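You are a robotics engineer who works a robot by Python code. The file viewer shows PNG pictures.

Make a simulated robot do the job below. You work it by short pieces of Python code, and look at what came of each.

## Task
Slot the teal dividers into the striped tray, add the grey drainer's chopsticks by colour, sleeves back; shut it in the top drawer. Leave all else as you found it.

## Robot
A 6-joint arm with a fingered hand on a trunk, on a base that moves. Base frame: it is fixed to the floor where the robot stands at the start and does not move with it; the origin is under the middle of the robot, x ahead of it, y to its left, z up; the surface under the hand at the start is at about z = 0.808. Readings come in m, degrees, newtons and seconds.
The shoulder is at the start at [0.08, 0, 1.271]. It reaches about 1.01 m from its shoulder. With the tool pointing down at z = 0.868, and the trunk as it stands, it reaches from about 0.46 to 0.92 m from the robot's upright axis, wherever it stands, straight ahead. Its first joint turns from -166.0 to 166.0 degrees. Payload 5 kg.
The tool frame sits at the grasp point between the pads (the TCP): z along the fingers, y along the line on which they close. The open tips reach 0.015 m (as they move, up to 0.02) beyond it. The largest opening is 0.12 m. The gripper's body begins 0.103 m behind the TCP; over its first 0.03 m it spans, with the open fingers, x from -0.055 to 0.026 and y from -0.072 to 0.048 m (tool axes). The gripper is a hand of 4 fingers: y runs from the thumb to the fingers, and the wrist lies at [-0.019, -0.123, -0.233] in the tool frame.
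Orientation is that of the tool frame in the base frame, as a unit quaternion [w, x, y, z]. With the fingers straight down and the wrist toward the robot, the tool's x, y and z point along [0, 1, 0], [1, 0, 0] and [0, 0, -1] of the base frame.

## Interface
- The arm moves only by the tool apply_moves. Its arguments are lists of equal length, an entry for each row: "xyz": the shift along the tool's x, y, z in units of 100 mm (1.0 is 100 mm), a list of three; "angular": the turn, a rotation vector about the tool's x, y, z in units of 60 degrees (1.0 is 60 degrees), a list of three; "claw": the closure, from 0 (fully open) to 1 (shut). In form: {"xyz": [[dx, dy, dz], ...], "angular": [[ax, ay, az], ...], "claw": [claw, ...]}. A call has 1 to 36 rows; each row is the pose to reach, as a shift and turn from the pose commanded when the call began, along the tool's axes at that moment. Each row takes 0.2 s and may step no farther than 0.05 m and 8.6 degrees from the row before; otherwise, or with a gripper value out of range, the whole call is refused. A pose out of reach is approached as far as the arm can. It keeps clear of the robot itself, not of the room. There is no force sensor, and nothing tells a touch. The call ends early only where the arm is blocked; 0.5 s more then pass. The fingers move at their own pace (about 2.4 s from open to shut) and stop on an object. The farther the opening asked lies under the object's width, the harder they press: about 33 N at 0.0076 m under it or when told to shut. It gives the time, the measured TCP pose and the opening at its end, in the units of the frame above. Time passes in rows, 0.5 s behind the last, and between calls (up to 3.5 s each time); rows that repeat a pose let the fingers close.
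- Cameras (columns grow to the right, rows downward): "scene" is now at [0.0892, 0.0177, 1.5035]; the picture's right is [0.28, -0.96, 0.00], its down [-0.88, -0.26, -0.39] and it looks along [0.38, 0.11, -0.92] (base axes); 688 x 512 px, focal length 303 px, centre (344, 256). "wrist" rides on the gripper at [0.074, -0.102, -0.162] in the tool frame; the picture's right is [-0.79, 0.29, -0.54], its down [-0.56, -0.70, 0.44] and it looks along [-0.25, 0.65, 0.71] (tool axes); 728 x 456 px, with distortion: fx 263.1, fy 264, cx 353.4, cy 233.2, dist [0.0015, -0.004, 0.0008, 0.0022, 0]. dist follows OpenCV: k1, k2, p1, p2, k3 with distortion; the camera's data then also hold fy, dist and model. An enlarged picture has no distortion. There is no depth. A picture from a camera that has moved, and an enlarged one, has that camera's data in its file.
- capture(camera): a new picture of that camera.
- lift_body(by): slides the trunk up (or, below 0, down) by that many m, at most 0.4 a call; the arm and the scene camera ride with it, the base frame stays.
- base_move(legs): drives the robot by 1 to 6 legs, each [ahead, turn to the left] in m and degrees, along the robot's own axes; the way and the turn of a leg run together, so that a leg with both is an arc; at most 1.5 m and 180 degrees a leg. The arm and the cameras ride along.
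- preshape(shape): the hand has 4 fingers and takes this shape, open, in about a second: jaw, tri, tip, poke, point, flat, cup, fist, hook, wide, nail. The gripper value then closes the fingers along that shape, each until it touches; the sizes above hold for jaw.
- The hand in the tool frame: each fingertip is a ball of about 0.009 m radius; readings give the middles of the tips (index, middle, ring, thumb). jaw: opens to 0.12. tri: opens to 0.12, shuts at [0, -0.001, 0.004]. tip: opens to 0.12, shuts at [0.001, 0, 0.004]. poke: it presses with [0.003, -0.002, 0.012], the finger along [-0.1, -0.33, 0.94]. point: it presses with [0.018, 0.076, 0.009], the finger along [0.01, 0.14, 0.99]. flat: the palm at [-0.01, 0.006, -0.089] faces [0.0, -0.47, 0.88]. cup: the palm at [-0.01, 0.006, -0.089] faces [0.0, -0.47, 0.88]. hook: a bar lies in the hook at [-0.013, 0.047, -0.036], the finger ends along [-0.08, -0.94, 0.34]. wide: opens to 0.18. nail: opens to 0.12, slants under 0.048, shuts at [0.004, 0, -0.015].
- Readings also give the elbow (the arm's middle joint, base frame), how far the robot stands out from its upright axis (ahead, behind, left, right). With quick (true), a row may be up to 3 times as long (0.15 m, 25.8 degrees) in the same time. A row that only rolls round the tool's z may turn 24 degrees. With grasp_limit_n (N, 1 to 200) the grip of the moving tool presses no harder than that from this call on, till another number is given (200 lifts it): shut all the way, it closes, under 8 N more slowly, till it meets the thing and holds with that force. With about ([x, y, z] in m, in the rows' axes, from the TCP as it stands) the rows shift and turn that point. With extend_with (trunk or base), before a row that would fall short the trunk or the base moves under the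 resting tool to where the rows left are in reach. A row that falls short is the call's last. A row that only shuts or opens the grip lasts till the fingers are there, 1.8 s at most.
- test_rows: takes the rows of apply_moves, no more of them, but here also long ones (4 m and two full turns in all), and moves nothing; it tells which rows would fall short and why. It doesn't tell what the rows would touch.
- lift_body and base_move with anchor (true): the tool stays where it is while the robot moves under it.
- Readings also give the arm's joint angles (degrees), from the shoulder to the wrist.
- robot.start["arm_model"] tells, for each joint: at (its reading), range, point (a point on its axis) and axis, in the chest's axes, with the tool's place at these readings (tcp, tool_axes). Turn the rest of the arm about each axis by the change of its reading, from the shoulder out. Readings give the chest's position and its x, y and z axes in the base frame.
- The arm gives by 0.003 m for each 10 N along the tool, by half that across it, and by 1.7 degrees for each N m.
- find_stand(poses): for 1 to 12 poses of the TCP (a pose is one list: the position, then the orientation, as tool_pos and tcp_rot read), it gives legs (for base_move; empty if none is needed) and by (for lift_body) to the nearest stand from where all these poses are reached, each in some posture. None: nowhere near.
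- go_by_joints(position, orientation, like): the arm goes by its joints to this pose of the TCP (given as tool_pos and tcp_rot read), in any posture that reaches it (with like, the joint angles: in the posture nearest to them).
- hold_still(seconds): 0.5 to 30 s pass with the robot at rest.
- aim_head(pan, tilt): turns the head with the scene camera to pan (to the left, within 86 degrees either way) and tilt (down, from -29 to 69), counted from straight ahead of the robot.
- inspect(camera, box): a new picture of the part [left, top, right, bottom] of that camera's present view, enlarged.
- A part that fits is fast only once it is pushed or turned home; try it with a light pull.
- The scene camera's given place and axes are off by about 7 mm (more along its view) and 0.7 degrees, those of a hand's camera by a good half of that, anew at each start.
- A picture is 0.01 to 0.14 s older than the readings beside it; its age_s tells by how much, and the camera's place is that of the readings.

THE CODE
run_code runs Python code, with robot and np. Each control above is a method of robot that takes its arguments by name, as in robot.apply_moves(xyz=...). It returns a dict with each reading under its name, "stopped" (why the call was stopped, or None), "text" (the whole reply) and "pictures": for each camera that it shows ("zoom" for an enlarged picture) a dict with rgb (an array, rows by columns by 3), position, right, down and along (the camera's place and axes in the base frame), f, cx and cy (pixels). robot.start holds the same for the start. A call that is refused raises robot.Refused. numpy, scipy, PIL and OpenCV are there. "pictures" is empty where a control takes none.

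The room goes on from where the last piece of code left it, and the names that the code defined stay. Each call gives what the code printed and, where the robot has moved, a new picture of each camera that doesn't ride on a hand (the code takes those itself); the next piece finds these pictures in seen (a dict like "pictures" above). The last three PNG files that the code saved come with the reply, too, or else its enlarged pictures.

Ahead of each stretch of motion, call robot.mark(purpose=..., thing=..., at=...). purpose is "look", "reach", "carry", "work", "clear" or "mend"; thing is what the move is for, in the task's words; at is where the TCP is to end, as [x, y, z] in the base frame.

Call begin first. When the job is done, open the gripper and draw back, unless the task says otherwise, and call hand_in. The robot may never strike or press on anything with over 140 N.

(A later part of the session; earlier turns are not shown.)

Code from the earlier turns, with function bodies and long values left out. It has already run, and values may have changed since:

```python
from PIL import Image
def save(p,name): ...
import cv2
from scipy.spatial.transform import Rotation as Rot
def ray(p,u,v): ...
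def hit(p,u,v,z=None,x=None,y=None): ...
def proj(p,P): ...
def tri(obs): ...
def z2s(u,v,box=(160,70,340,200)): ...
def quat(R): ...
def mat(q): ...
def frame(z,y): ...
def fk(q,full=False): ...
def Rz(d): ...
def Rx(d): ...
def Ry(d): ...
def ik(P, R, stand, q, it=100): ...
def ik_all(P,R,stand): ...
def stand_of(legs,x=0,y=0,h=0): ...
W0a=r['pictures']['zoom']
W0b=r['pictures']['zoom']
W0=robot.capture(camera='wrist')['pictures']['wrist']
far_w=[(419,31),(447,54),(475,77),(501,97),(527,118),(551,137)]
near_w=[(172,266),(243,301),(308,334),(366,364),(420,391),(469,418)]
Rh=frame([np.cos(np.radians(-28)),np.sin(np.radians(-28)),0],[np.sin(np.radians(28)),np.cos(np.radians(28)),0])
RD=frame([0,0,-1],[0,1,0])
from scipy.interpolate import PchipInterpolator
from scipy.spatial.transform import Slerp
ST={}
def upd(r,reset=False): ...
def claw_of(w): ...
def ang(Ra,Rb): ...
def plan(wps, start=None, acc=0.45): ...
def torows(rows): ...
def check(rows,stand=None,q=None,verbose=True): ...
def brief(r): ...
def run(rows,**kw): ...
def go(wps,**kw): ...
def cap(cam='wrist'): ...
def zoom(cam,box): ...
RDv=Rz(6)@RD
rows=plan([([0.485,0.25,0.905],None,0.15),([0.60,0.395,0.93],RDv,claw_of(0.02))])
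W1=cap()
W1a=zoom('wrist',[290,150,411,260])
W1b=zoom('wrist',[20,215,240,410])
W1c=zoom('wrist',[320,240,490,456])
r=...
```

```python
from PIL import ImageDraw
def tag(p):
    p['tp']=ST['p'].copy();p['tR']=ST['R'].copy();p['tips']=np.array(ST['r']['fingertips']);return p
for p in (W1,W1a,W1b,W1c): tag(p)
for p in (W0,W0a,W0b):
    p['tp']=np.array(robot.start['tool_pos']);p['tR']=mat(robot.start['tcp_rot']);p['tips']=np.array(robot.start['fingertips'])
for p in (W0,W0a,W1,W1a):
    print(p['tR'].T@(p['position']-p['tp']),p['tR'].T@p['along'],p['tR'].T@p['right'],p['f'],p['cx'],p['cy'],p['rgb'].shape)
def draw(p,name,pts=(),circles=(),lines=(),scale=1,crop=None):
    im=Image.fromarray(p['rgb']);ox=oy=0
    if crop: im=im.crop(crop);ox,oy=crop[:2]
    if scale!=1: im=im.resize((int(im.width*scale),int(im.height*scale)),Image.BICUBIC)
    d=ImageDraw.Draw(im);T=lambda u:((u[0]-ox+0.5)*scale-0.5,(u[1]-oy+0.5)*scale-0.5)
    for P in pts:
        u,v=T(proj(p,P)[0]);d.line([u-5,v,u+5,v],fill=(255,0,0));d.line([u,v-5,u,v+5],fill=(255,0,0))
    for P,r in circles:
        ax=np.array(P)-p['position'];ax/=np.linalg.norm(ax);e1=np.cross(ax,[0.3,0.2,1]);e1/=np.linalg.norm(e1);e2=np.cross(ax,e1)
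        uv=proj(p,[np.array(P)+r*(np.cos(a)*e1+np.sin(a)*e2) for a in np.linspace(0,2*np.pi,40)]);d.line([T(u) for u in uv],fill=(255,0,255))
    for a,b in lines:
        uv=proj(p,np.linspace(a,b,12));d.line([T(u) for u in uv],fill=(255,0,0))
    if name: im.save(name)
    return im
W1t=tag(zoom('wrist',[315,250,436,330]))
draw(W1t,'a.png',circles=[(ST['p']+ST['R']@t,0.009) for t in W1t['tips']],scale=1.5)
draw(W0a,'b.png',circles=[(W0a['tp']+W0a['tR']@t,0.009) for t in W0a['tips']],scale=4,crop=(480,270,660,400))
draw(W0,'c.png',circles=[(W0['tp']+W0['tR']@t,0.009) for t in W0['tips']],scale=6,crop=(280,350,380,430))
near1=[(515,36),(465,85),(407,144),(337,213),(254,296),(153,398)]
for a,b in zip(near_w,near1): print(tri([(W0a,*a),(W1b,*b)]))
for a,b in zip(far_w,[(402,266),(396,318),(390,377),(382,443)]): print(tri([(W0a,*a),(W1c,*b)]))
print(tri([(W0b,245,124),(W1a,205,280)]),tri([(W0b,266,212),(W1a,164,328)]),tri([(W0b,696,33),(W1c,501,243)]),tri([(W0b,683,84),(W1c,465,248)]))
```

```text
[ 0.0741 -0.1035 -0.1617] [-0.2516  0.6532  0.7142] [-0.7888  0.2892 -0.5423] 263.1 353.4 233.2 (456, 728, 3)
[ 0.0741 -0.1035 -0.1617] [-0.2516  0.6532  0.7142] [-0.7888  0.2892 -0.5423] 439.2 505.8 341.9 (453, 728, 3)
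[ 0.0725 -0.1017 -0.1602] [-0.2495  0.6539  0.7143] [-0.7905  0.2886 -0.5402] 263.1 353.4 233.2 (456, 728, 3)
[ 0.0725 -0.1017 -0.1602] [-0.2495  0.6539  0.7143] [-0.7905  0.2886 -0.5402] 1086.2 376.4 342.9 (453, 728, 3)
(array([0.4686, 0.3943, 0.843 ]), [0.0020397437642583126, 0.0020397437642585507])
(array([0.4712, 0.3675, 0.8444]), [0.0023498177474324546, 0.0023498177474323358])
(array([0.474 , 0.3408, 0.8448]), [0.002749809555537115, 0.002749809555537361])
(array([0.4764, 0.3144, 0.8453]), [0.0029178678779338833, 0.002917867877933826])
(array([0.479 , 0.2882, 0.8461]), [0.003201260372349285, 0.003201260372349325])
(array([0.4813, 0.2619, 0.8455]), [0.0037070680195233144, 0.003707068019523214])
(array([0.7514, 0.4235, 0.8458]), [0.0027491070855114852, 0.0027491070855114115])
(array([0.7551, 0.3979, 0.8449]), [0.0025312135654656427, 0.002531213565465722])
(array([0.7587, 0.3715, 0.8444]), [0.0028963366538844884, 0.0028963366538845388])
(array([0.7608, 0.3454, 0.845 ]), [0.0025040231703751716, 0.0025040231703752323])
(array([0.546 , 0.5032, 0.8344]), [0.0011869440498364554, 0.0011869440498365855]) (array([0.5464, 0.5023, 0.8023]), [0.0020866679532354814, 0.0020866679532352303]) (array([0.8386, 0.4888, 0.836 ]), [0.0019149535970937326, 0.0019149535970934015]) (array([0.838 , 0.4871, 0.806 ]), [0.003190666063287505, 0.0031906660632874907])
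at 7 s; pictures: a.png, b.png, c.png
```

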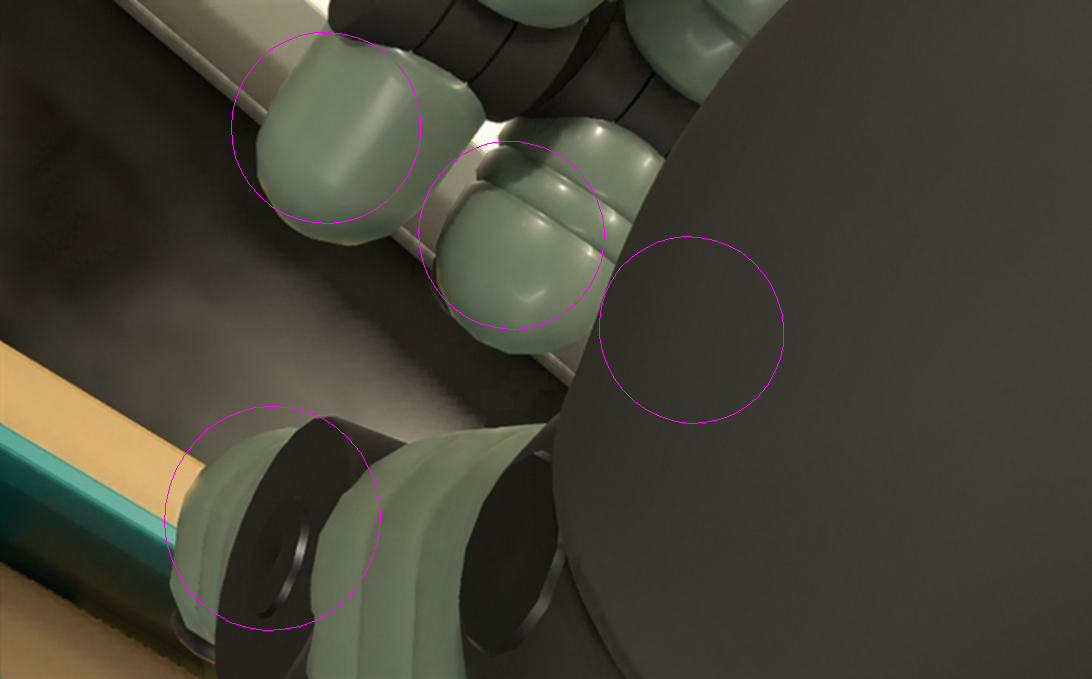

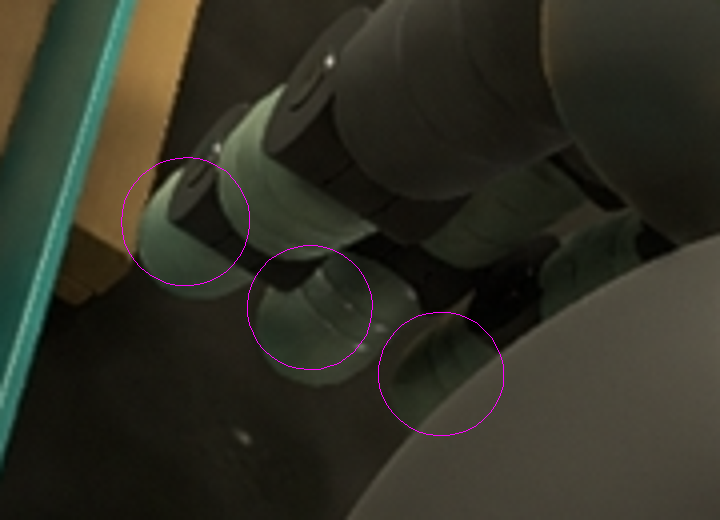

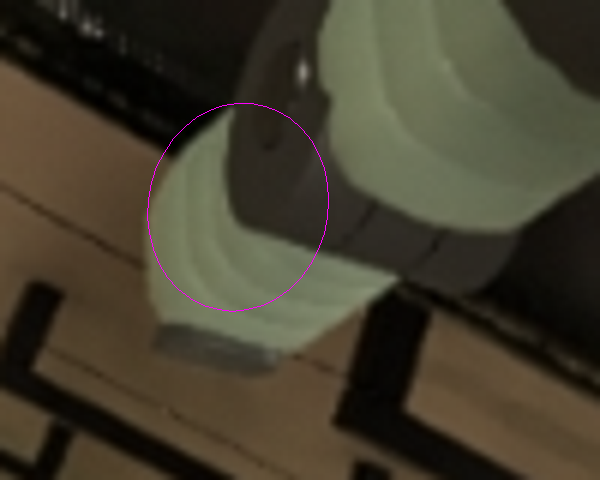

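```python
def montage(items,name,half=16,scale=6,cols=6):
    n=len(items);sz=2*half*scale;rows_=(n+cols-1)//cols
    M=Image.new('RGB',(cols*(sz+4),rows_*(sz+4)),(0,0,255))
    for i,(p,u,v) in enumerate(items):
        A=np.array([[1/scale,0,u-half+0.5/scale],[0,1/scale,v-half+0.5/scale]])
        im=cv2.warpAffine(p['rgb'],A,(sz,sz),flags=cv2.INTER_CUBIC|cv2.WARP_INVERSE_MAP)
        im=Image.fromarray(im);d=ImageDraw.Draw(im);c=sz/2-0.5
        for a,b in ((-14,-3),(3,14)):
            d.line([c+a,c,c+b,c],fill=(255,0,0));d.line([c,c+a,c,c+b],fill=(255,0,0))
        d.text((2,2),str(i),fill=(255,255,0))
        M.paste(im,((i%cols)*(sz+4),(i//cols)*(sz+4)))
    M.save(name)
far1=[(402,266),(396,318),(390,377),(382,443)]
montage([(W0a,*a) for a in near_w]+[(W1b,*a) for a in near1]+[(W0a,*a) for a in far_w]+[(W1c,*a) for a in far1],'a.png')
montage([(W0b,245,124),(W0b,266,212),(W0b,696,33),(W0b,683,84),(W0a,230,169),(W0a,338,78),(W1a,205,280),(W1a,164,328),(W1c,501,243),(W1c,465,248),(W1b,703,122),(W1a,408,54)],'b.png')
```

```text
at 7 s; pictures: a.png, b.png
```

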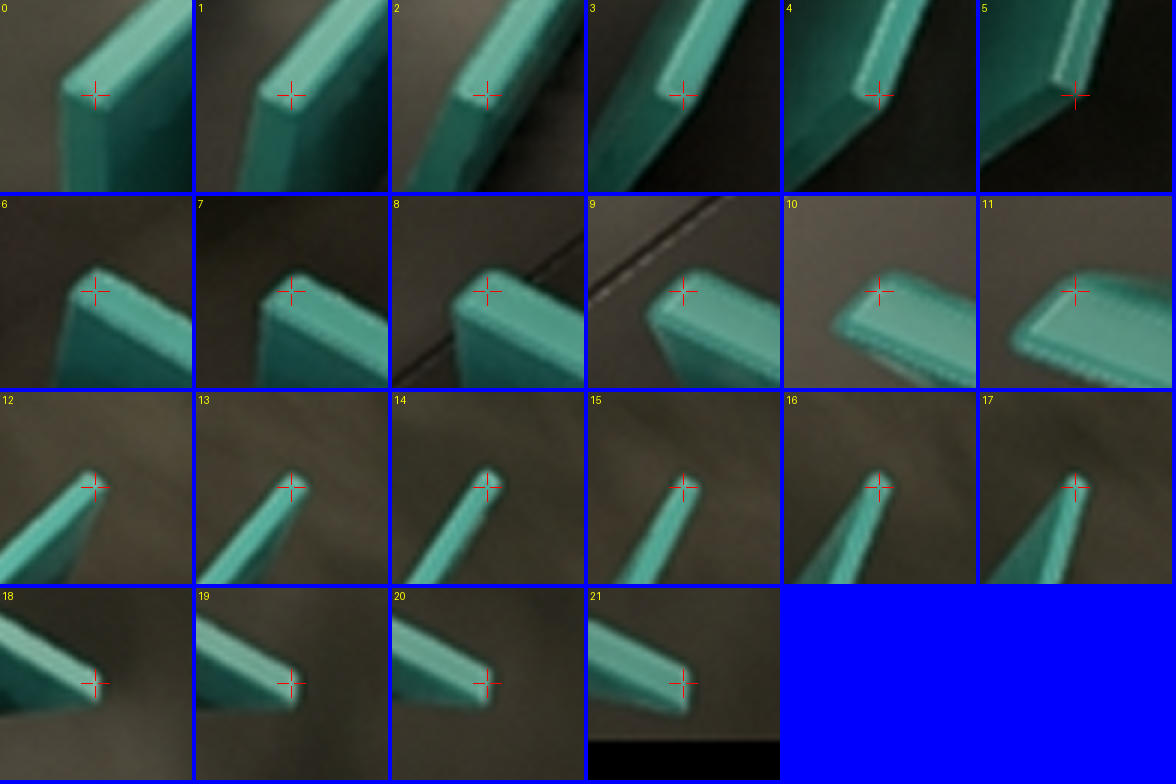

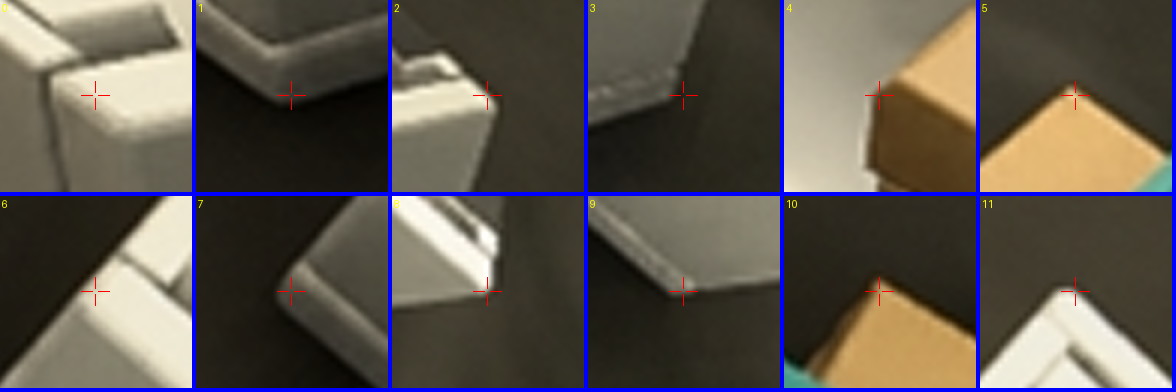

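```python
from scipy.optimize import least_squares
CAL={'w':np.zeros(6),'s':np.zeros(6)}
def fix(p,c=None,dv=None):
    if c is None: c=CAL['s' if p.get('cam')=='s' else 'w']
    M=np.stack([p['right'],p['down'],p['along']],1);U,_,Vt=np.linalg.svd(M);M=U@Vt
    pos=np.array(p['position'])+M@c[:3];M=M@Rot.from_rotvec(c[3:]).as_matrix()
    if dv is not None: pos=pos+dv[:3];M=Rot.from_rotvec(dv[3:]).as_matrix()@M
    q=dict(p);q.update(position=pos,right=M[:,0],down=M[:,1],along=M[:,2]);return q
for p in (W0,W0a,W0b): p['view']=0
for p in (W1,W1a,W1b,W1c,W1t): p['view']=1
OBS=[]
add=lambda L,D:[(a[0]+d[0],a[1]+d[1]) for a,d in zip(L,D)]
nw=add(near_w,[(-1.6,.6),(-1.5,.8),(-1.6,1),(-1.5,.5),(-1.6,.5),(-1.8,-1)]);n1=add(near1,[(-1.8,-1.8),(-1.6,-.3),(-2.3,-.7),(-2.3,.3),(-3,1.2),(-5.3,2.3)])
fw=add(far_w,[(.3,-1.5),(1.5,-1.2),(1,-2),(1.3,-1),(.3,-1.5),(.5,-1)]);f1=add(far1,[(.7,.8),(1.2,1.2),(.5,.8),(.8,1.2)])
for i in range(6): OBS+=[('n%d'%i,W0a,*nw[i]),('n%d'%i,W1b,*n1[i])]
for i in range(4): OBS+=[('f%d'%i,W0a,*fw[i]),('f%d'%i,W1c,*f1[i])]
OBS+=[('tNRt',W0b,248.8,130.5),('tNRt',W1a,201.8,282.3),('tNRb',W0b,264.2,213.5),('tNRb',W1a,161.2,328.5),('tFRt',W0b,697.5,34.5),('tFRt',W1c,501.7,243),('tFRb',W0b,681,84),('tFRb',W1c,464,248.7),('rk',W0a,233.5,166),('rk',W1b,703,120)]
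TIPS=[(W1t,0,345/1.5,152/1.5),(W1t,1,528/1.5,262/1.5),(W0a,0,480+200/4-.4,270+238/4-.4),(W0a,1,480+320/4-.4,270+325/4-.4)]
def bundle(extra=None,verbose=True):
    names=sorted({o[0] for o in OBS});views=sorted({o[1]['view'] for o in OBS}|{t[0]['view'] for t in TIPS})
    X0=np.array([tri([(fix(p),u,v) for n,p,u,v in OBS if n==nm])[0] for nm in names])
    def unpack(x): return x[:6],x[6:12],dict(zip(views,x[12:12+6*len(views)].reshape(-1,6))),dict(zip(names,x[12+6*len(views):].reshape(-1,3)))
    def res(x):
        cw,cs,dv,X=unpack(x);R=[];cache={}
        def F(p):
            if id(p) not in cache: cache[id(p)]=fix(p,cs if p.get('cam')=='s' else cw,dv[p['view']])
            return cache[id(p)]
        for n,p,u,v in OBS: R+=list((proj(F(p),X[n])[0]-[u,v])/1.0)
        for p,i,u,v in TIPS: R+=list((proj(F(p),p['tp']+p['tR']@p['tips'][i])[0]-[u,v])/(p['f']*0.001/0.2))
        R+=list(cw[:3]/0.003)+list(cw[3:]/0.006)+list(cs[:3]/0.006)+list(cs[3:]/0.012)
        for v in views: R+=list(dv[v][:3]/0.0006)+list(dv[v][3:]/0.0012)
        if extra: R+=list(extra(X))
        return np.array(R)
    s=least_squares(res,np.r_[CAL['w'],CAL['s'],np.zeros(6*len(views)),X0.ravel()],x_scale=1e-3)
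    cw,cs,dv,X=unpack(s.x);CAL['w']=cw.copy();CAL['s']=cs.copy()
    if verbose:
        print('cost',s.cost,'cw mm',cw[:3]*1000,'deg',np.degrees(cw[3:]),'cs',cs[:3]*1000,np.degrees(cs[3:]))
        print('sd',np.sqrt(np.diag(np.linalg.inv(s.jac.T@s.jac)))[:6]*1000)
        for v in views: print('view',v,(dv[v][:3]*1000).round(2),np.degrees(dv[v][3:]).round(2))
        for n in names: print(n,X[n])
        print(s.fun[:2*len(OBS)+2*len(TIPS)].round(1))
    return X,dv
def extra(X):
    return [(X['tNRb'][2]-X['tFRb'][2])/0.0005,(X['tNRt'][2]-X['tFRt'][2])/0.0005,(X['tNRb'][2]-0.808)/0.002]+[(X['n%d'%i][2]-X['f%d'%i][2])/0.0005 for i in range(4)]+[(X['n%d'%i][2]-X['n0'][2])/0.0005 for i in range(1,6)]
X,dv=bundle(extra)
print([np.linalg.norm(X['n%d'%i]-X['f%d'%i]) for i in range(4)],np.linalg.norm(X['tNRt']-X['tFRt']))
```

```text
cost 2.5569051884990017 cw mm [-1.4679 -2.1053 -2.5918] deg [ 0.1404 -0.1407  0.1178] cs [-0. -0. -0.] [-0. -0. -0.]
sd [0.8942 0.8184 1.0476 2.8693 2.9637 3.6156]
view 0 [ 0.04  0.03 -0.24] [-0.    0.    0.01]
view 1 [-0.08 -0.08  0.32] [ 0.    0.01 -0.01]
f0 [0.7466 0.4243 0.8501]
f1 [0.7496 0.3982 0.8501]
f2 [0.7523 0.3722 0.8501]
f3 [0.7549 0.3462 0.8501]
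n0 [0.4645 0.3939 0.8501]
n1 [0.4675 0.3679 0.8501]
n2 [0.4703 0.3418 0.8501]
n3 [0.473  0.3158 0.8501]
n4 [0.4758 0.2899 0.8501]
n5 [0.4785 0.264  0.85  ]
rk [0.5429 0.4245 0.8269]
tFRb [0.8332 0.4884 0.8084]
tFRt [0.8335 0.4889 0.8394]
tNRb [0.5412 0.5004 0.8084]
tNRt [0.5412 0.5006 0.8393]
[ 0.2 -0.1 -0.1 -0.2  0.2  0.2  0.1 -0.2 -0.3 -0.3 -0.2  0.2  0.1  0.1  0.  -0.  -0.2  0.1  0.   0.1 -0.  -0.1 -0.1 -0.  -0.  -0.  -0.   0.  -0.1 -0.  -0.
  0.1  0.   0.   0.  -0.   0.   0.3  0.1 -0.1  0.3  0.4  0.3 -0.6 -0.2 -0.  -0.   0.2 -0.4 -0.1 -0.1  0.5  0.  -0.2 -0.2  0.1 -0.1 -0.2 -0.1  0.2  0.2  0.1
  0.1 -0.4  0.1  0.4  0.4  0.1]
[np.float64(0.28375691412520315), np.float64(0.28376289836979324), np.float64(0.28367490303761145), np.float64(0.28358062395374234)] 0.29249094147115756
at 7 s; pictures: none, as the robot has not moved
```

```python
def ortho(p,O,e1,e2,r1,r2,res,name=None,grid=0.005,dv=None,fixed=False):
    # picture of the plane O+a*e1+b*e2; columns a, rows b
    q=p if fixed else fix(p,dv=dv)
    a=np.arange(r1[0],r1[1],res);b=np.arange(r2[0],r2[1],res);A,B=np.meshgrid(a,b)
    P=np.array(O)+A[...,None]*np.array(e1)+B[...,None]*np.array(e2)
    uv=proj(q,P.reshape(-1,3)).reshape(*A.shape,2).astype(np.float32)
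    im=cv2.remap(p['rgb'],uv[...,0],uv[...,1],cv2.INTER_CUBIC)
    I=Image.fromarray(im);d=ImageDraw.Draw(I)
    if grid:
        for g in np.arange(np.ceil(r1[0]/grid),r1[1]/grid):
            u=(g*grid-r1[0])/res;d.line([u,0,u,8],fill=(255,0,0));d.line([u,I.height-8,u,I.height],fill=(255,0,0))
            if g%2==0: d.text((u+2,8),'%g'%round(g*grid*1000,1),fill=(255,60,60))
        for g in np.arange(np.ceil(r2[0]/grid),r2[1]/grid):
            v=(g*grid-r2[0])/res;d.line([0,v,8,v],fill=(255,0,0));d.line([I.width-8,v,I.width,v],fill=(255,0,0))
            if g%2==0: d.text((10,v-5),'%g'%round(g*grid*1000,1),fill=(255,60,60))
    if name: I.save(name)
    return I
ex=X['tFRt']-X['tNRt'];ex[2]=0;ex/=np.linalg.norm(ex);ey=np.cross([0,0,1],ex);ez=np.array([0,0,1.]);TO=X['tNRt'].copy()
print(np.degrees(np.arctan2(ex[1],ex[0])))
W1n=tag(zoom('wrist',[295,158,385,234]));W1n['view']=1
W1f=tag(zoom('wrist',[420,305,500,370]));W1f['view']=1
I1=ortho(W1n,TO,ey,ex,(-0.01,0.17),(-0.008,0.03),0.00015,dv=dv[1]);I1.save('a.png')
save(W1f,'b.png');save(W1n,'c.png')
F=fix(W0a,dv=dv[0])
for i,q in enumerate([(171,313),(234,344),(291,371),(344,395),(393,417),(437,438)]): print(hit(F,*q,x=X['n%d'%i][0]))
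```

```text
-2.291105356534028
[0.4645 0.3939 0.8149]
[0.4675 0.3673 0.8136]
[0.4703 0.341  0.8138]
[0.473  0.3149 0.8151]
[0.4758 0.289  0.8164]
[0.4785 0.2636 0.8165]
at 7 s; pictures: a.png, b.png, c.png
```

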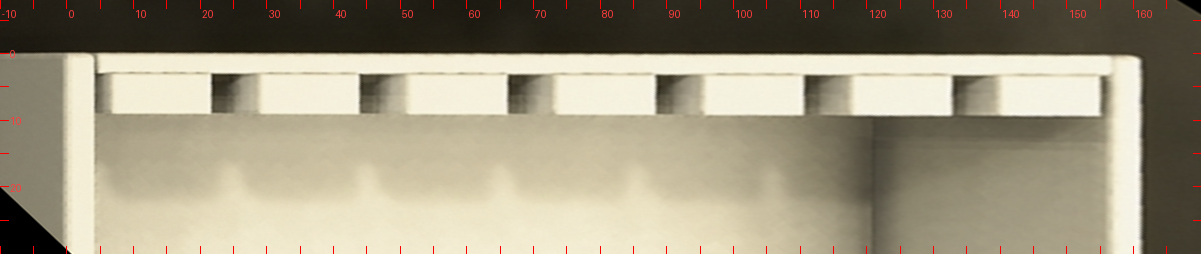

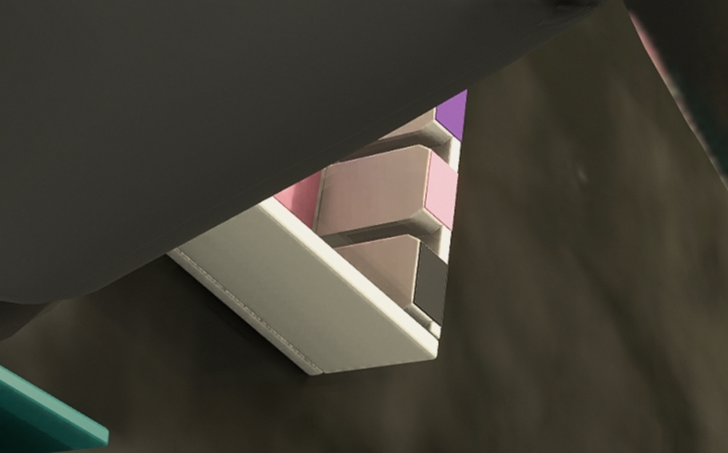

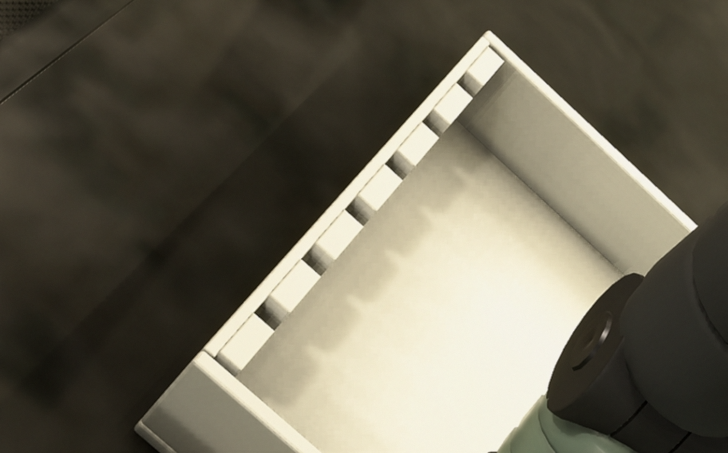

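```python
def hit_tool(p,u,v,ax,val):
    o,d=ray(fix(p),u,v);o=p['tR'].T@(o-p['tp']);d=p['tR'].T@d;return o+d*(val-o[ax])/d[ax]
for x in (0.016,0.018,0.020):
    print(x,'DIP',hit_tool(W1a,392,385,0,x),'PIP',hit_tool(W1a,484,267,0,x+0.002))
for x in (0.009,0.011,0.013):
    print(x,'thumb IP',hit_tool(W1t,275/1.5,555/1.5,0,x),'MP',hit_tool(W1t,520/1.5,545/1.5,0,x+0.002))
Sz=zoom('scene',[305,130,405,215]);save(Sz,'a.png')
F=fix(W0)
for x in (0.39,0.40,0.41): print([hit(F,*q,x=x) for q in [(338,420),(281,412),(341,443),(245,408),(290,430)]])
print([hit(fix(W1),*q,z=0.808) for q in [(0,346),(280,153),(414,64)]])
Wd=ortho(W0,[0.44,0,0],[0,-1,0],[0,0,-1],(-0.45,0.25),(-0.85,-0.05),0.001,'b.png',grid=0.025)
```

```text
0.016 DIP [ 0.016   0.0323 -0.0079] PIP [ 0.018   0.045  -0.0354]
0.018 DIP [ 0.018   0.0278 -0.0131] PIP [ 0.02    0.0399 -0.0398]
0.02 DIP [ 0.02    0.0233 -0.0183] PIP [ 0.022   0.0348 -0.0442]
0.009 thumb IP [ 0.009  -0.0296 -0.0134] MP [ 0.011  -0.0396 -0.0517]
0.011 thumb IP [ 0.011  -0.0318 -0.0179] MP [ 0.013  -0.0415 -0.0551]
0.013 thumb IP [ 0.013  -0.034  -0.0223] MP [ 0.015  -0.0435 -0.0585]
[array([0.39  , 0.2536, 0.9037]), array([0.39  , 0.2556, 0.838 ]), array([0.39  , 0.1981, 0.8178]), array([0.39  , 0.255 , 0.7471]), array([0.39  , 0.2008, 0.7254])]
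[array([0.4   , 0.2119, 0.8295]), array([0.4   , 0.2152, 0.7227]), array([0.4   , 0.1215, 0.6898]), array([0.4   , 0.2142, 0.5747]), array([0.4   , 0.1259, 0.5394])]
[array([0.41  , 0.1703, 0.7554]), array([0.41  , 0.1747, 0.6074]), array([0.41  , 0.045 , 0.5618]), array([0.41  , 0.1734, 0.4024]), array([0.41  , 0.0511, 0.3534])]
[array([0.4324, 0.2682, 0.808 ]), array([0.4465, 0.5863, 0.808 ]), array([0.4865, 1.3759, 0.808 ])]
at 7 s; pictures: a.png, b.png
```

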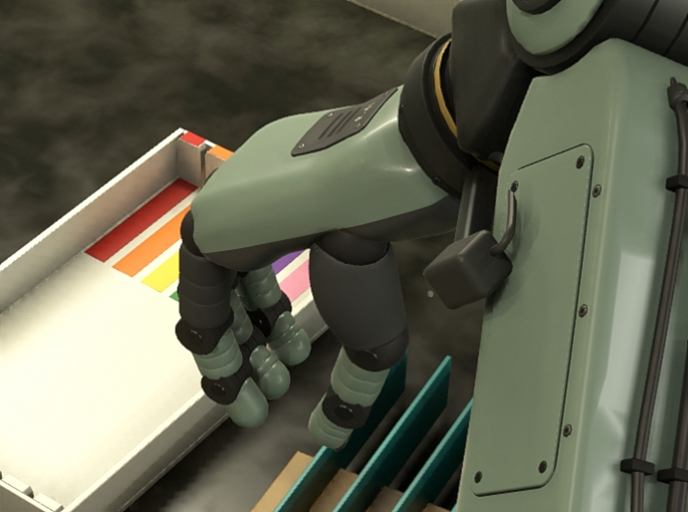

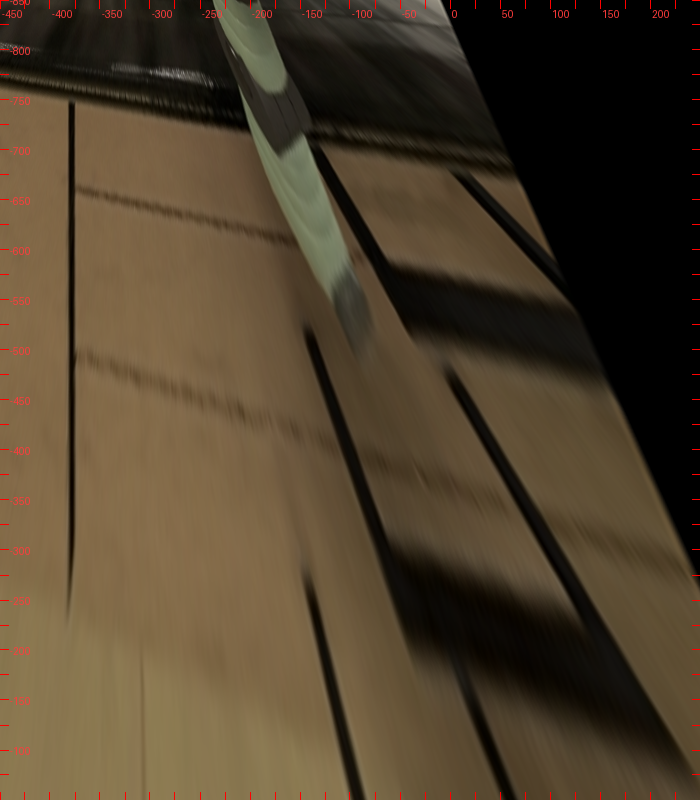

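```python
for ang_,ds in ((-45,np.arange(1.15,1.172,0.003)),(-60,np.arange(1.11,1.17,0.006))):
  for d in ds:
    P=[d*np.cos(np.radians(ang_)),d*np.sin(np.radians(ang_)),1.27]
    r=robot.find_stand(poses=[P+quat(Rz(ang_)@Rh)]); print(ang_,round(d,3),r['by'],r['legs'] and [float(v) for v in stand_of(r['legs'])])
Zb=zoom('wrist',[0,240,120,360]);save(Zb,'a.png')
for z in (0.0,0.1,0.2,0.3,0.5,0.9,1.0): print(z,hit(fix(W1b),60,205,z=z),hit(fix(W1b),10,165,z=z))
Rt=Rz(-2.3)@RD
for stand in [(0.0775,0.017,25,1.27),(0.075,0.0,0,1.2),(0.07,0.03,45,1.27),(0.05,0.09,60,1.27),(0.075,0.225,0,1.27)]:
    print(stand)
    for P,R in [([0.69,0.632,0.85],Rt),([0.69,0.632,0.90],Rt),([0.69,0.52,0.85],Rt),([0.605,0.41,0.85],RDv),([0.62,0.28,0.85],RDv)]:
        q,e=ik(P,R,stand,ST['q']);print('  ',q.round(0),round(e,4))
```

```text
-45 1.15 0.0 [0.075, -0.075, -15.0]
-45 1.153 0.0 [0.075, -0.075, -30.0]
-45 1.156 0.0 [0.075, -0.075, -30.0]
-45 1.159 0.0 [0.075, -0.075, -30.0]
-45 1.162 None None
-45 1.165 None None
-45 1.168 None None
-45 1.171 None None
-60 1.11 0.0 [0.075, -0.075, -30.0]
-60 1.116 0.0 [0.075, -0.075, -30.0]
-60 1.122 0.0 [0.075, -0.075, -30.0]
-60 1.128 0.0 [0.075, -0.075, -30.0]
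-60 1.134 0.0 [0.075, -0.075, -30.0]
-60 1.14 0.0 [0.075, -0.075, -30.0]
-60 1.146 None None
-60 1.152 None None
-60 1.158 None None
-60 1.164 None None
0.0 [0.0555 0.2848 0.    ] [-0.012   0.2928  0.    ]
0.1 [0.0993 0.285  0.1   ] [0.038  0.2923 0.1   ]
0.2 [0.1431 0.2852 0.2   ] [0.088  0.2918 0.2   ]
0.3 [0.1869 0.2855 0.3   ] [0.1379 0.2913 0.3   ]
0.5 [0.2745 0.2859 0.5   ] [0.2379 0.2903 0.5   ]
0.9 [0.4497 0.2868 0.9   ] [0.4378 0.2882 0.9   ]
1.0 [0.4935 0.287  1.    ] [0.4877 0.2877 1.    ]
(0.0775, 0.017, 25, 1.27)
   [-15.  62.   0.  29.  29. -67. -54.] 0.0
   [-15.  62.   0.  38.  28. -75. -49.] 0.0
   [ -7.  46.   0.  63.  30. -86. -52.] 0.0
   [  -1.   30.    0.   93.   36. -104.  -55.] 0.0
   [  13.   26.    0.   99.   41. -114.  -63.] 0.0
(0.075, 0.0, 0, 1.2)
   [-43.  73.   0.  17.  28. -65. -51.] 0.0076
   [-43.  79.   0.  12.  28. -66. -51.] 0.0005
   [-36.  53.   0.  60.  28. -88. -47.] 0.0
   [ -31.   37.    0.   92.   35. -108.  -47.] 0.0
   [ -18.   32.    0.  101.   42. -115.  -53.] 0.0179
(0.07, 0.03, 45, 1.27)
   [  9.  61.   0.  32.  30. -70. -56.] 0.0
   [  9.  61.   0.  40.  29. -78. -52.] 0.0
   [ 17.  46.   0.  62.  31. -87. -55.] 0.0
   [  23.   30.    0.   91.   37. -106.  -59.] 0.0
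   [  37.   28.    0.   95.   42. -115.  -67.] 0.0
(0.05, 0.09, 60, 1.27)
   [ 30.  58.   0.  39.  32. -77. -60.] 0.0
   [ 30.  58.   0.  45.  31. -83. -56.] 0.0
   [ 39.  47.   0.  61.  34. -91. -61.] 0.0
   [  47.   32.    0.   88.   39. -109.  -65.] 0.0
   [  60.   32.    0.   88.   42. -115.  -75.] 0.0146
(0.075, 0.225, 0, 1.27)
   [-27.  40.   0.  74.  32. -93. -53.] 0.0
   [-27.  43.   0.  77.  32. -98. -50.] 0.0
   [ -17.   34.    0.   85.   35. -102.  -58.] 0.0
   [  -8.   23.    0.  105.   43. -115.  -64.] 0.0202
   [   8.   25.    0.  102.   46. -115.  -75.] 0.077
at 7 s; pictures: scene, a.png
```

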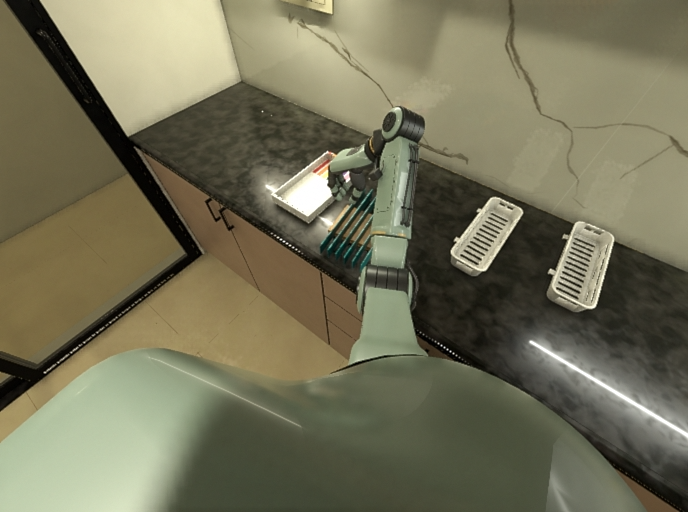

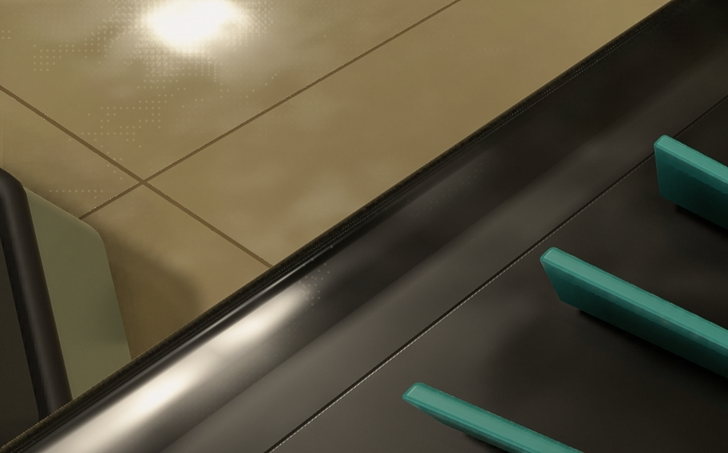

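```python
for z in (0.05,0.1,0.15): print(z,[hit(fix(Zb),*q,z=z) for q in [(20,188),(95,226),(104,242),(131,358)]])
robot.mark(purpose='reach',thing='teal divider',at=[0.60,0.395,0.93])
r=robot.base_move(legs=[[0.08,25]],anchor=True);upd(r);print(r['text'])
r=robot.preshape(shape='tri');upd(r);ST['claw']=0.0;print(r['fingertips'],r['gripper_width']);brief(r)
W2=tag(cap());save(W2,'a.png')
def campose(p):
    # tool pose as told by the camera's place
    M=np.stack([p['right'],p['down'],p['along']],1);U,_,Vt=np.linalg.svd(M);M=U@Vt
    R=M@MC.T;return np.array(p['position'])-R@TC,R
MC=np.stack([W0['tR'].T@W0[k] for k in ('right','down','along')],1);U,_,Vt=np.linalg.svd(MC);MC=U@Vt;TC=np.array([0.0737,-0.1022,-0.1618])
for p in (W0,W1,W2):
    a,b=campose(p);print(a,p['tp'],np.degrees(Rot.from_matrix(b@p['tR'].T).as_rotvec()))
```

```text
0.05 [array([0.0216, 0.2871, 0.05  ]), array([0.0686, 0.2895, 0.05  ]), array([0.0808, 0.2849, 0.05  ]), array([0.1533, 0.2426, 0.05  ])]
0.1 [array([0.0462, 0.2871, 0.1   ]), array([0.0909, 0.2894, 0.1   ]), array([0.1025, 0.285 , 0.1   ]), array([0.1716, 0.2447, 0.1   ])]
0.15 [array([0.0708, 0.2871, 0.15  ]), array([0.1133, 0.2893, 0.15  ]), array([0.1242, 0.2851, 0.15  ]), array([0.1899, 0.2468, 0.15  ])]
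time: 11.5
tool_pos: [0.5988, 0.3975, 0.9313]
tcp_rot: [0.0, -0.054, 0.999, 0.001]
gripper_width: 0.0199
shape: jaw
fingertips: [[0.0075, 0.0187, 0.0049], [-0.0141, 0.0195, 0.0038], [-0.0346, 0.0199, 0.0008], [-0.0005, -0.0199, 0.0038]]
joint angles: [0.1, 34.0, 0.0, 100.0, 38.8, -114.4, -48.4]
elbow: [0.386, 0.1624, 0.9553]
trunk travel left (down, up): [-0.55, 0.29]
robot x, y, heading: [0.0807, 0.016, 25.2]
stands out: [0.701, 0.296, 0.338, 0.338]
chest position: [0.0774, 0.0169, 1.2709]
chest axes: [[0.905, 0.4255, -0.0001], [-0.4255, 0.905, 0.0], [0.0001, 0.0, 1.0]]
head pan, tilt: [35.0, 54.9]
[[0.0108, 0.0676, 0.0036], [-0.0112, 0.067, 0.0048], [-0.0335, -0.0089, -0.0612], [0.0011, -0.0689, 0.0035]] 0.1142
t 12.4 pos [0.5988, 0.3973, 0.9313] err mm [-1.2  2.3  1.3] rot err [0.11 0.01 0.19] w 0.1142 q [0.0, 34.0, 0.0, 100.0, 38.7, -114.4, -48.4] stopped None
[0.4769 0.2434 0.8581] [0.4782 0.243  0.8582] [-0. -0.  0.]
[0.5997 0.3973 0.9292] [0.5991 0.3966 0.9309] [ 0.0367  0.1763 -0.0088]
[0.5995 0.3977 0.9289] [0.5988 0.3973 0.9313] [-0.0426 -0.0168 -0.012 ]
at 12 s; pictures: scene, a.png
```

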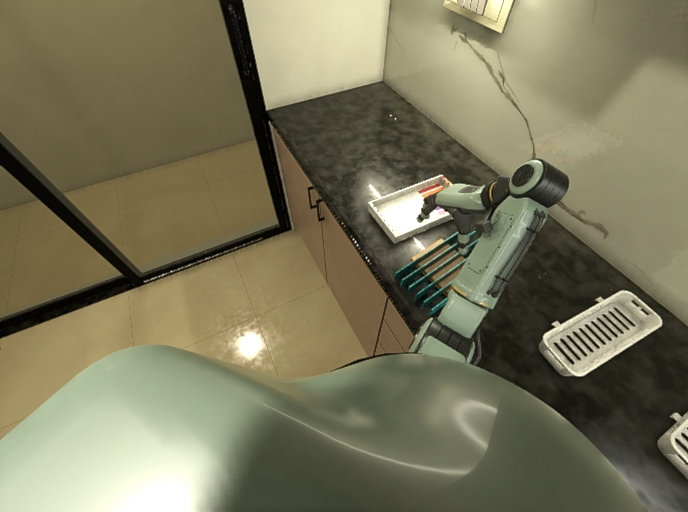

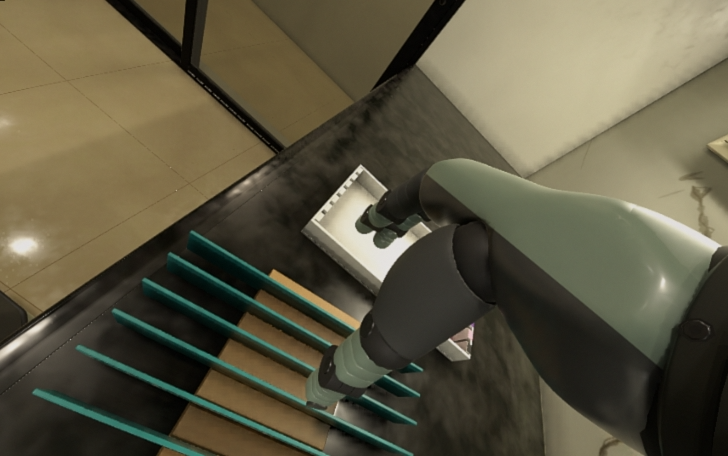

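```python
VIEW=[2]
def tag(p,new=False):
    p['tp'],p['tR']=campose(p);p['tips']=np.array(ST['r']['fingertips']);p['view']=VIEW[0];return p
for p in (W0,W0a,W0b,W1,W1a,W1b,W1c,W1t,W1n,W1f,W2): p['tp'],p['tR']=campose(p)
X,dv=bundle(extra)
def zoomat(P,half=60,cam='wrist',ref=None):
    ref=ref or cap(cam);u,v=proj(fix(ref) if cam=='wrist' else ref,P)[0];H,Wd=ref['rgb'].shape[:2];hv=half*H/Wd
    u=np.clip(u,half,Wd-half);v=np.clip(v,hv,H-hv)
    p=zoom(cam,[u-half,v-hv,u+half,v+hv])
    if cam=='wrist': tag(p)
    else: p['cam']='s'
    return p
W2b=tag(zoom('wrist',[20,215,240,410]));W2c=tag(zoom('wrist',[320,240,490,456]))
montage([(W2b,*proj(fix(W2b),X['n%d'%i])[0]) for i in range(6)]+[(W2c,*proj(fix(W2c),X['f%d'%i])[0]) for i in range(4)]+[(W2c,*proj(fix(W2c),X[k])[0]) for k in ('tFRt','tFRb')],'a.png')
```

```text
cost 2.5828672671812796 cw mm [-1.8686 -1.7795 -2.2136] deg [ 0.1101 -0.1273  0.1825] cs [0. 0. 0.] [-0.  0.  0.]
sd [0.8952 0.819  1.0481 2.8689 2.9652 3.6169]
view 0 [ 0.02  0.05 -0.3 ] [-0.    0.01  0.01]
view 1 [-0.07 -0.06  0.35] [ 0.01  0.01 -0.01]
f0 [0.7467 0.424  0.8494]
f1 [0.7497 0.3979 0.8494]
f2 [0.7523 0.3719 0.8494]
f3 [0.7549 0.3458 0.8494]
n0 [0.4645 0.3939 0.8494]
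n1 [0.4674 0.3679 0.8494]
n2 [0.4702 0.3418 0.8494]
n3 [0.4729 0.3158 0.8494]
n4 [0.4757 0.2899 0.8494]
n5 [0.4783 0.2639 0.8493]
rk [0.5429 0.4244 0.8263]
tFRb [0.8331 0.4879 0.8078]
tFRt [0.8335 0.4884 0.8388]
tNRb [0.5413 0.5003 0.8078]
tNRt [0.5413 0.5005 0.8387]
[ 0.1 -0.1 -0.1 -0.2  0.1  0.2  0.1 -0.1 -0.3 -0.3 -0.2  0.3  0.1  0.   0.  -0.  -0.2  0.1  0.   0.1  0.  -0.1 -0.1 -0.  -0.1 -0.  -0.   0.  -0.1 -0.1 -0.
  0.1  0.  -0.  -0.   0.   0.   0.2  0.1 -0.1  0.3  0.4  0.3 -0.6 -0.1 -0.1 -0.1  0.2 -0.4 -0.1 -0.1  0.4  0.1 -0.2 -0.2  0.1 -0.1 -0.2 -0.1  0.2  0.4  0.1
  0.2 -0.4 -0.2  0.5  0.2  0.2]
at 12 s; pictures: a.png
```

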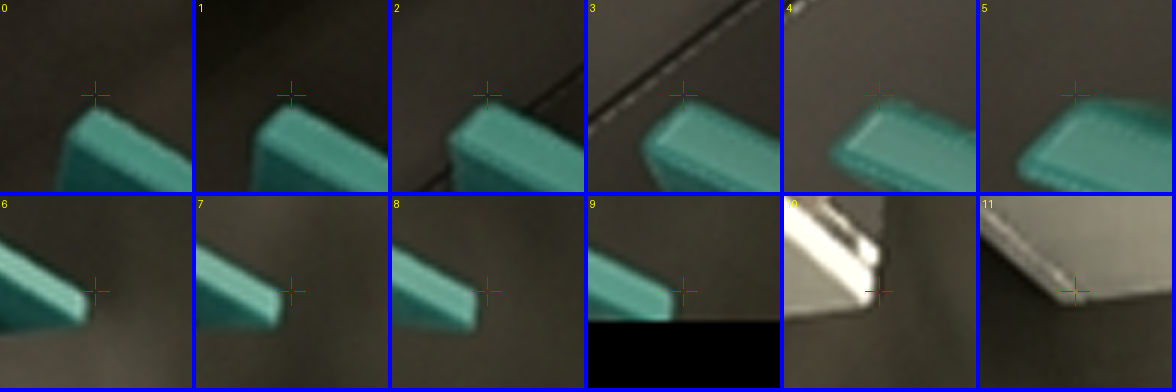

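```python
import itertools
from scipy.ndimage import map_coordinates,gaussian_filter,gaussian_filter1d
def feat(p,kind):
    key='_'+kind
    if key not in p:
        a=p['rgb'].astype(np.float32)
        f={'teal':lambda:(a[...,1]+a[...,2])/2-a[...,0],'bright':lambda:a.mean(2)}[kind]()
        p[key]=gaussian_filter(f,0.7)
    return p[key]
def box_edges(lo,hi,cam):
    # silhouette edges of an axis-aligned box seen from cam (object frame): (A,B,inward point)
    lo=np.array(lo,float);hi=np.array(hi,float);E=[];c=(lo+hi)/2
    vis=lambda ax,s:(cam[ax]>hi[ax]) if s else (cam[ax]<lo[ax])
    for ax in range(3):
        a,b=[k for k in range(3) if k!=ax]
        for sa,sb in itertools.product((0,1),(0,1)):
            if vis(a,sa)!=vis(b,sb):
                A=lo.copy();A[a]=(lo,hi)[sa][a];A[b]=(lo,hi)[sb][b];B=A.copy();B[ax]=hi[ax]
                n=np.zeros(3);n[a]=(1,-1)[sa];n[b]=(1,-1)[sb];E.append((A,B,n))
    return E
HANDPOLY=np.array([(418,176),(440,155),(475,155),(728,230),(728,456),(630,456),(540,390),(492,310),(440,335),(400,362),(360,348),(330,325),(330,285),(338,258),(365,215)],np.float32)
def in_hand(p,P):
    q=dict(p);q.update(f=263.1,fy=264.0,cx=353.4,cy=233.2,dist=W0['dist'])
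    return np.array([cv2.pointPolygonTest(HANDPOLY,(float(u),float(v)),True)>-3 for u,v in proj(q,P)])
def fit_edges(pics,edges_fn,T0,R0,sig,kind,thr,ranges=(0.004,0.002,0.001),step=0.002,skip=None,c0=np.zeros(3),fixed=False):
    Fs=[p if fixed else fix(p) for p in pics];x=np.zeros(6);sig=np.array(sig,float)
    def pose(x):
        R=R0@Rot.from_rotvec(x[3:]).as_matrix();return T0+R0@x[:3]+R0@c0-R@c0,R
    for rg in ranges:
        T,R=pose(x);M=[]
        for p,F in zip(pics,Fs):
            cam=R.T@(F['position']-T);pts=[];H,Wd=p['rgb'].shape[:2]
            for e in edges_fn(cam):
                A,B,n=e[:3];kd=e[3] if len(e)>3 else kind;f=feat(p,kd)
                L=np.linalg.norm(B-A);mg=min(0.0015,L/4)
                Po=A+np.linspace(mg/L,1-mg/L,max(2,int(L/step)))[:,None]*(B-A);Pw=T+Po@R.T
                ok=((Pw-F['position'])@F['along']>0.03)
                if p.get('cam')!='s': ok&=~in_hand(F,Pw)
                if skip: ok&=~skip(Po,F,T,R)
                uv=proj(F,Pw);t=proj(F,Pw+R@(B-A)/L*1e-3)-uv;t/=np.linalg.norm(t,axis=1)[:,None];nn=np.stack([-t[:,1],t[:,0]],1)
                nn*=np.sign(((proj(F,Pw+R@n*1e-3)-uv)*nn).sum(1))[:,None]
                for k in np.where(ok)[0]:
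                    px=F['f']/((Pw[k]-F['position'])@F['along']);h=max(3,rg*px)
                    if not(h+3<uv[k,0]<Wd-h-3 and h+3<uv[k,1]<H-h-3): continue
                    s=np.arange(-h-2,h+2.01,0.25);pr=np.mean([map_coordinates(f,[uv[k,1]+s*nn[k,1]+o*t[k,1],uv[k,0]+s*nn[k,0]+o*t[k,0]],order=1) for o in (-1.5,0,1.5)],0)
                    g=gaussian_filter1d(pr,3,order=1)*4;j=8+np.argmax(g[8:-8])
                    if g[j]<thr or j in (8,len(g)-9): continue
                    pts.append((Po[k],uv[k]+s[j]*nn[k],nn[k],px))
            if pts: M.append((F,*[np.array(z) for z in zip(*pts)]))
        def res(x):
            T,R=pose(x);r=np.concatenate([((proj(F,T+Po@R.T)-uv)*nn).sum(1)/px/0.0003 for F,Po,uv,nn,px in M])
            r=np.sign(r)*np.sqrt(np.log1p(r*r))
            return np.r_[r*0.5,x/sig]
        s=least_squares(res,x,x_scale=1e-3);x=s.x
    T,R=pose(x);rr=np.concatenate([((proj(F,T+Po@R.T)-uv)*nn).sum(1)/px for F,Po,uv,nn,px in M])
    info=dict(n=len(rr),med=np.median(np.abs(rr))*1000,inl=float(np.mean(np.abs(rr)<0.0004)),x=np.r_[x[:3]*1000,np.degrees(x[3:])],M=M,cov=np.linalg.inv(s.jac.T@s.jac))
    return T,R,info
def overlay(p,objs,name=None,fixed=False):
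    F=p if fixed else fix(p);im=Image.fromarray(p['rgb']);d=ImageDraw.Draw(im)
    for T,R,fn,col in objs:
        for e in fn(R.T@(F['position']-T)):
            P=T+np.linspace(e[0],e[1],max(3,int(np.linalg.norm(e[1]-e[0])/0.001)))@R.T
            for u,v in proj(F,P): d.point([round(u),round(v)],fill=col)
    if name: im.save(name)
    return im
TL,TW,TH=0.2925,0.161,0.031
DL,DT,DH=0.2837,0.004,0.0355
SLOT=0.02535+0.0222*np.arange(6)
def tray_edges(cam):
    E=box_edges([0,0,-TH],[TL,TW,0],cam)
    return E
def div_edges(cam): return box_edges([-DL/2,-DT/2,-DH],[DL/2,DT/2,0],cam)
e=X['tFRt']-X['tNRt'];TRAY=(X['tNRt'].copy(),Rz(np.degrees(np.arctan2(e[1],e[0]))))
W2n=tag(zoom('wrist',[290,150,411,260]))
for nm,pics in (('W0',[W0b]),('W1',[W1n,W1a,W1f,W1c]),('W2',[W2n,W2c])):
    T,R,info=fit_edges(pics,tray_edges,*TRAY,[.003,.003,.001,.002,.002,.01],'bright',6,c0=np.array([TL/2,TW/2,0]));print(nm,T,info['n'],info['med'],info['inl'],info['x'])
overlay(W2n,[(T,R,tray_edges,(255,0,0))],'a.png');overlay(W2c,[(T,R,tray_edges,(255,0,0))],'b.png')
```

```text
W0 [0.5416 0.5005 0.8387] 209 0.011652627105415205 0.9712918660287081 [ 0.3572 -0.2526 -0.1171 -0.0051  0.0273 -0.1022]
W1 [0.5412 0.5002 0.8383] 436 0.07923429797163194 0.9311926605504587 [ 0.0219 -0.4992 -0.1281  0.0903 -0.0498 -0.0776]
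W2 [0.5414 0.4988 0.8376] 238 0.011956821313543826 0.9327731092436975 [ 0.263  -1.9865 -0.9801  0.0582 -0.033  -0.1032]
at 12 s; pictures: a.png, b.png
```

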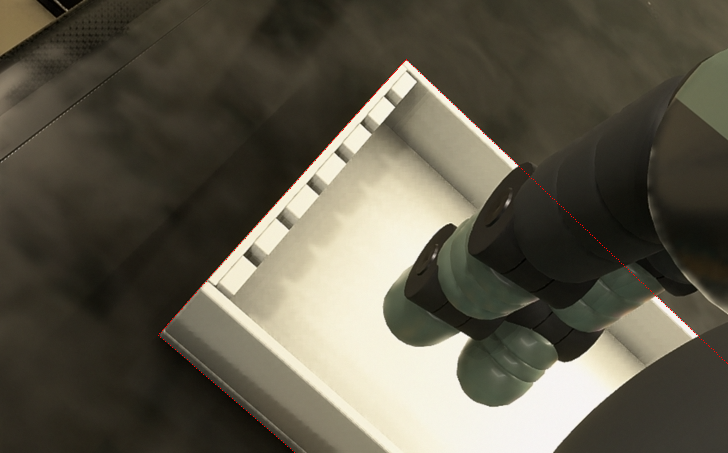

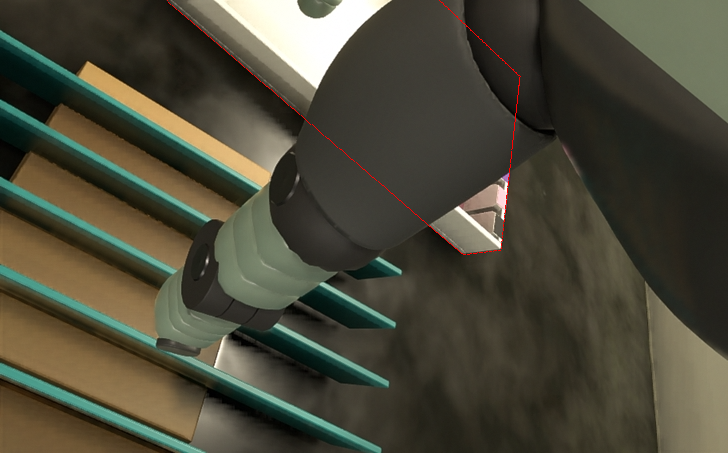

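```python
def tag(p):
    p['rep']=campose(p);p['tp']=ST['cp'].copy();p['tR']=ST['cR'].copy();M=p['tR']@MC
    p.update(position=p['tp']+p['tR']@TC,right=M[:,0],down=M[:,1],along=M[:,2]);p['tips']=np.array(ST['r']['fingertips']);p['view']=VIEW[0];return p
def yaw(R): return float(np.degrees(np.arctan2(R[1,0],R[0,0])))
def rpy(R): return Rot.from_matrix(R).as_euler('xyz',degrees=True)
RACK=[]
dd=X['f0']-X['n0'];Rr=Rz(np.degrees(np.arctan2(dd[1],dd[0])))
for i in range(6): RACK.append((X['n%d'%i]+Rr[:,0]*DL/2,Rr))
def wz(P,half=60):
    ref=dict(W0);M=ST['cR']@MC;ref.update(position=ST['cp']+ST['cR']@TC,right=M[:,0],down=M[:,1],along=M[:,2])
    return zoomat(P,half,ref=ref)
def see_div(T,R,sig=(.003,.003,.0015,.02,.004,.01),ranges=(0.004,0.002,0.001),skip=None):
    pics=[wz(T+R@[-0.115,0,-0.015],75),wz(T+R@[0.11,0,-0.015],62)]
    T2,R2,info=fit_edges(pics,div_edges,T,R,sig,'teal',2.0,ranges=ranges,skip=skip)
    print('div',T2,rpy(R2),'n',info['n'],'inl %.2f'%info['inl'],'d',info['x'].round(2));return T2,R2,pics
def pair(ims,name):
    M=Image.new('RGB',(sum(i.width for i in ims),max(i.height for i in ims)));x=0
    for i in ims: M.paste(i,(x,0));x+=i.width
    M.save(name)
T,R,pics=see_div(*RACK[0])
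def Rgrip(R): return Rz(yaw(R))@RD
robot.mark(purpose='reach',thing='teal divider',at=list(T))
rows=plan([(T+[0,0,0.022],Rgrip(R),claw_of(0.010),0.25)])
n=len(rows);rows=[(p,R_,min(claw_of(0.010),(i+2)*0.2/2.4*1.1)) for i,(p,R_,c) in enumerate(rows)]
while rows[-1][2]<claw_of(0.010)-1e-6: rows.append((rows[-1][0],rows[-1][1],min(claw_of(0.010),rows[-1][2]+0.2)))
check(rows);r=run(rows);print(r['fingertips'])
T,R,pics=see_div(T,R);pair([overlay(p,[(T,R,div_edges,(255,0,0))]) for p in pics],'a.png');print(pics[0]['rep'][0]-ST['cp'])
Wt=wz(ST['cp']+[0,0,-0.01],62)
draw(fix(Wt),'b.png',circles=[(ST['cp']+ST['cR']@t,0.009) for t in Wt['tips'][[0,1,3]]])
```

```text
div [0.6065 0.4045 0.848 ] [1.7576 0.0164 5.8581] n 142 inl 0.95 d [ 0.52 -4.5  -1.37  1.76  0.01 -0.22]
rows 8 maxerr 0.0000 maxstep [0. 1. 0. 1. 0. 1. 1.] min [  -0.   31.    0.   94.   36. -114.  -54.] max [   0.   34.    0.  100.   39. -107.  -48.] end [  -0.   31.    0.   94.   36. -107.  -54.]
t 16.1 pos [0.6053, 0.4069, 0.8704] err mm [-1.2  2.4  0.4] rot err [0.   0.   0.33] w 0.0084 q [-0.5, 30.7, 0.0, 94.4, 36.4, -107.1, -53.9] stopped None
[[0.0113, 0.0122, 0.0039], [-0.0107, 0.0108, 0.0024], [-0.0336, -0.0076, -0.0669], [0.0014, -0.0079, 0.0028]]
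div [0.6061 0.4053 0.8479] [1.7731 0.0126 5.7102] n 156 inl 0.96 d [-0.34  0.81 -0.08  0.02 -0.01 -0.15]
[-0.0001  0.0043  0.0003]
at 16 s; pictures: scene, a.png, b.png
```

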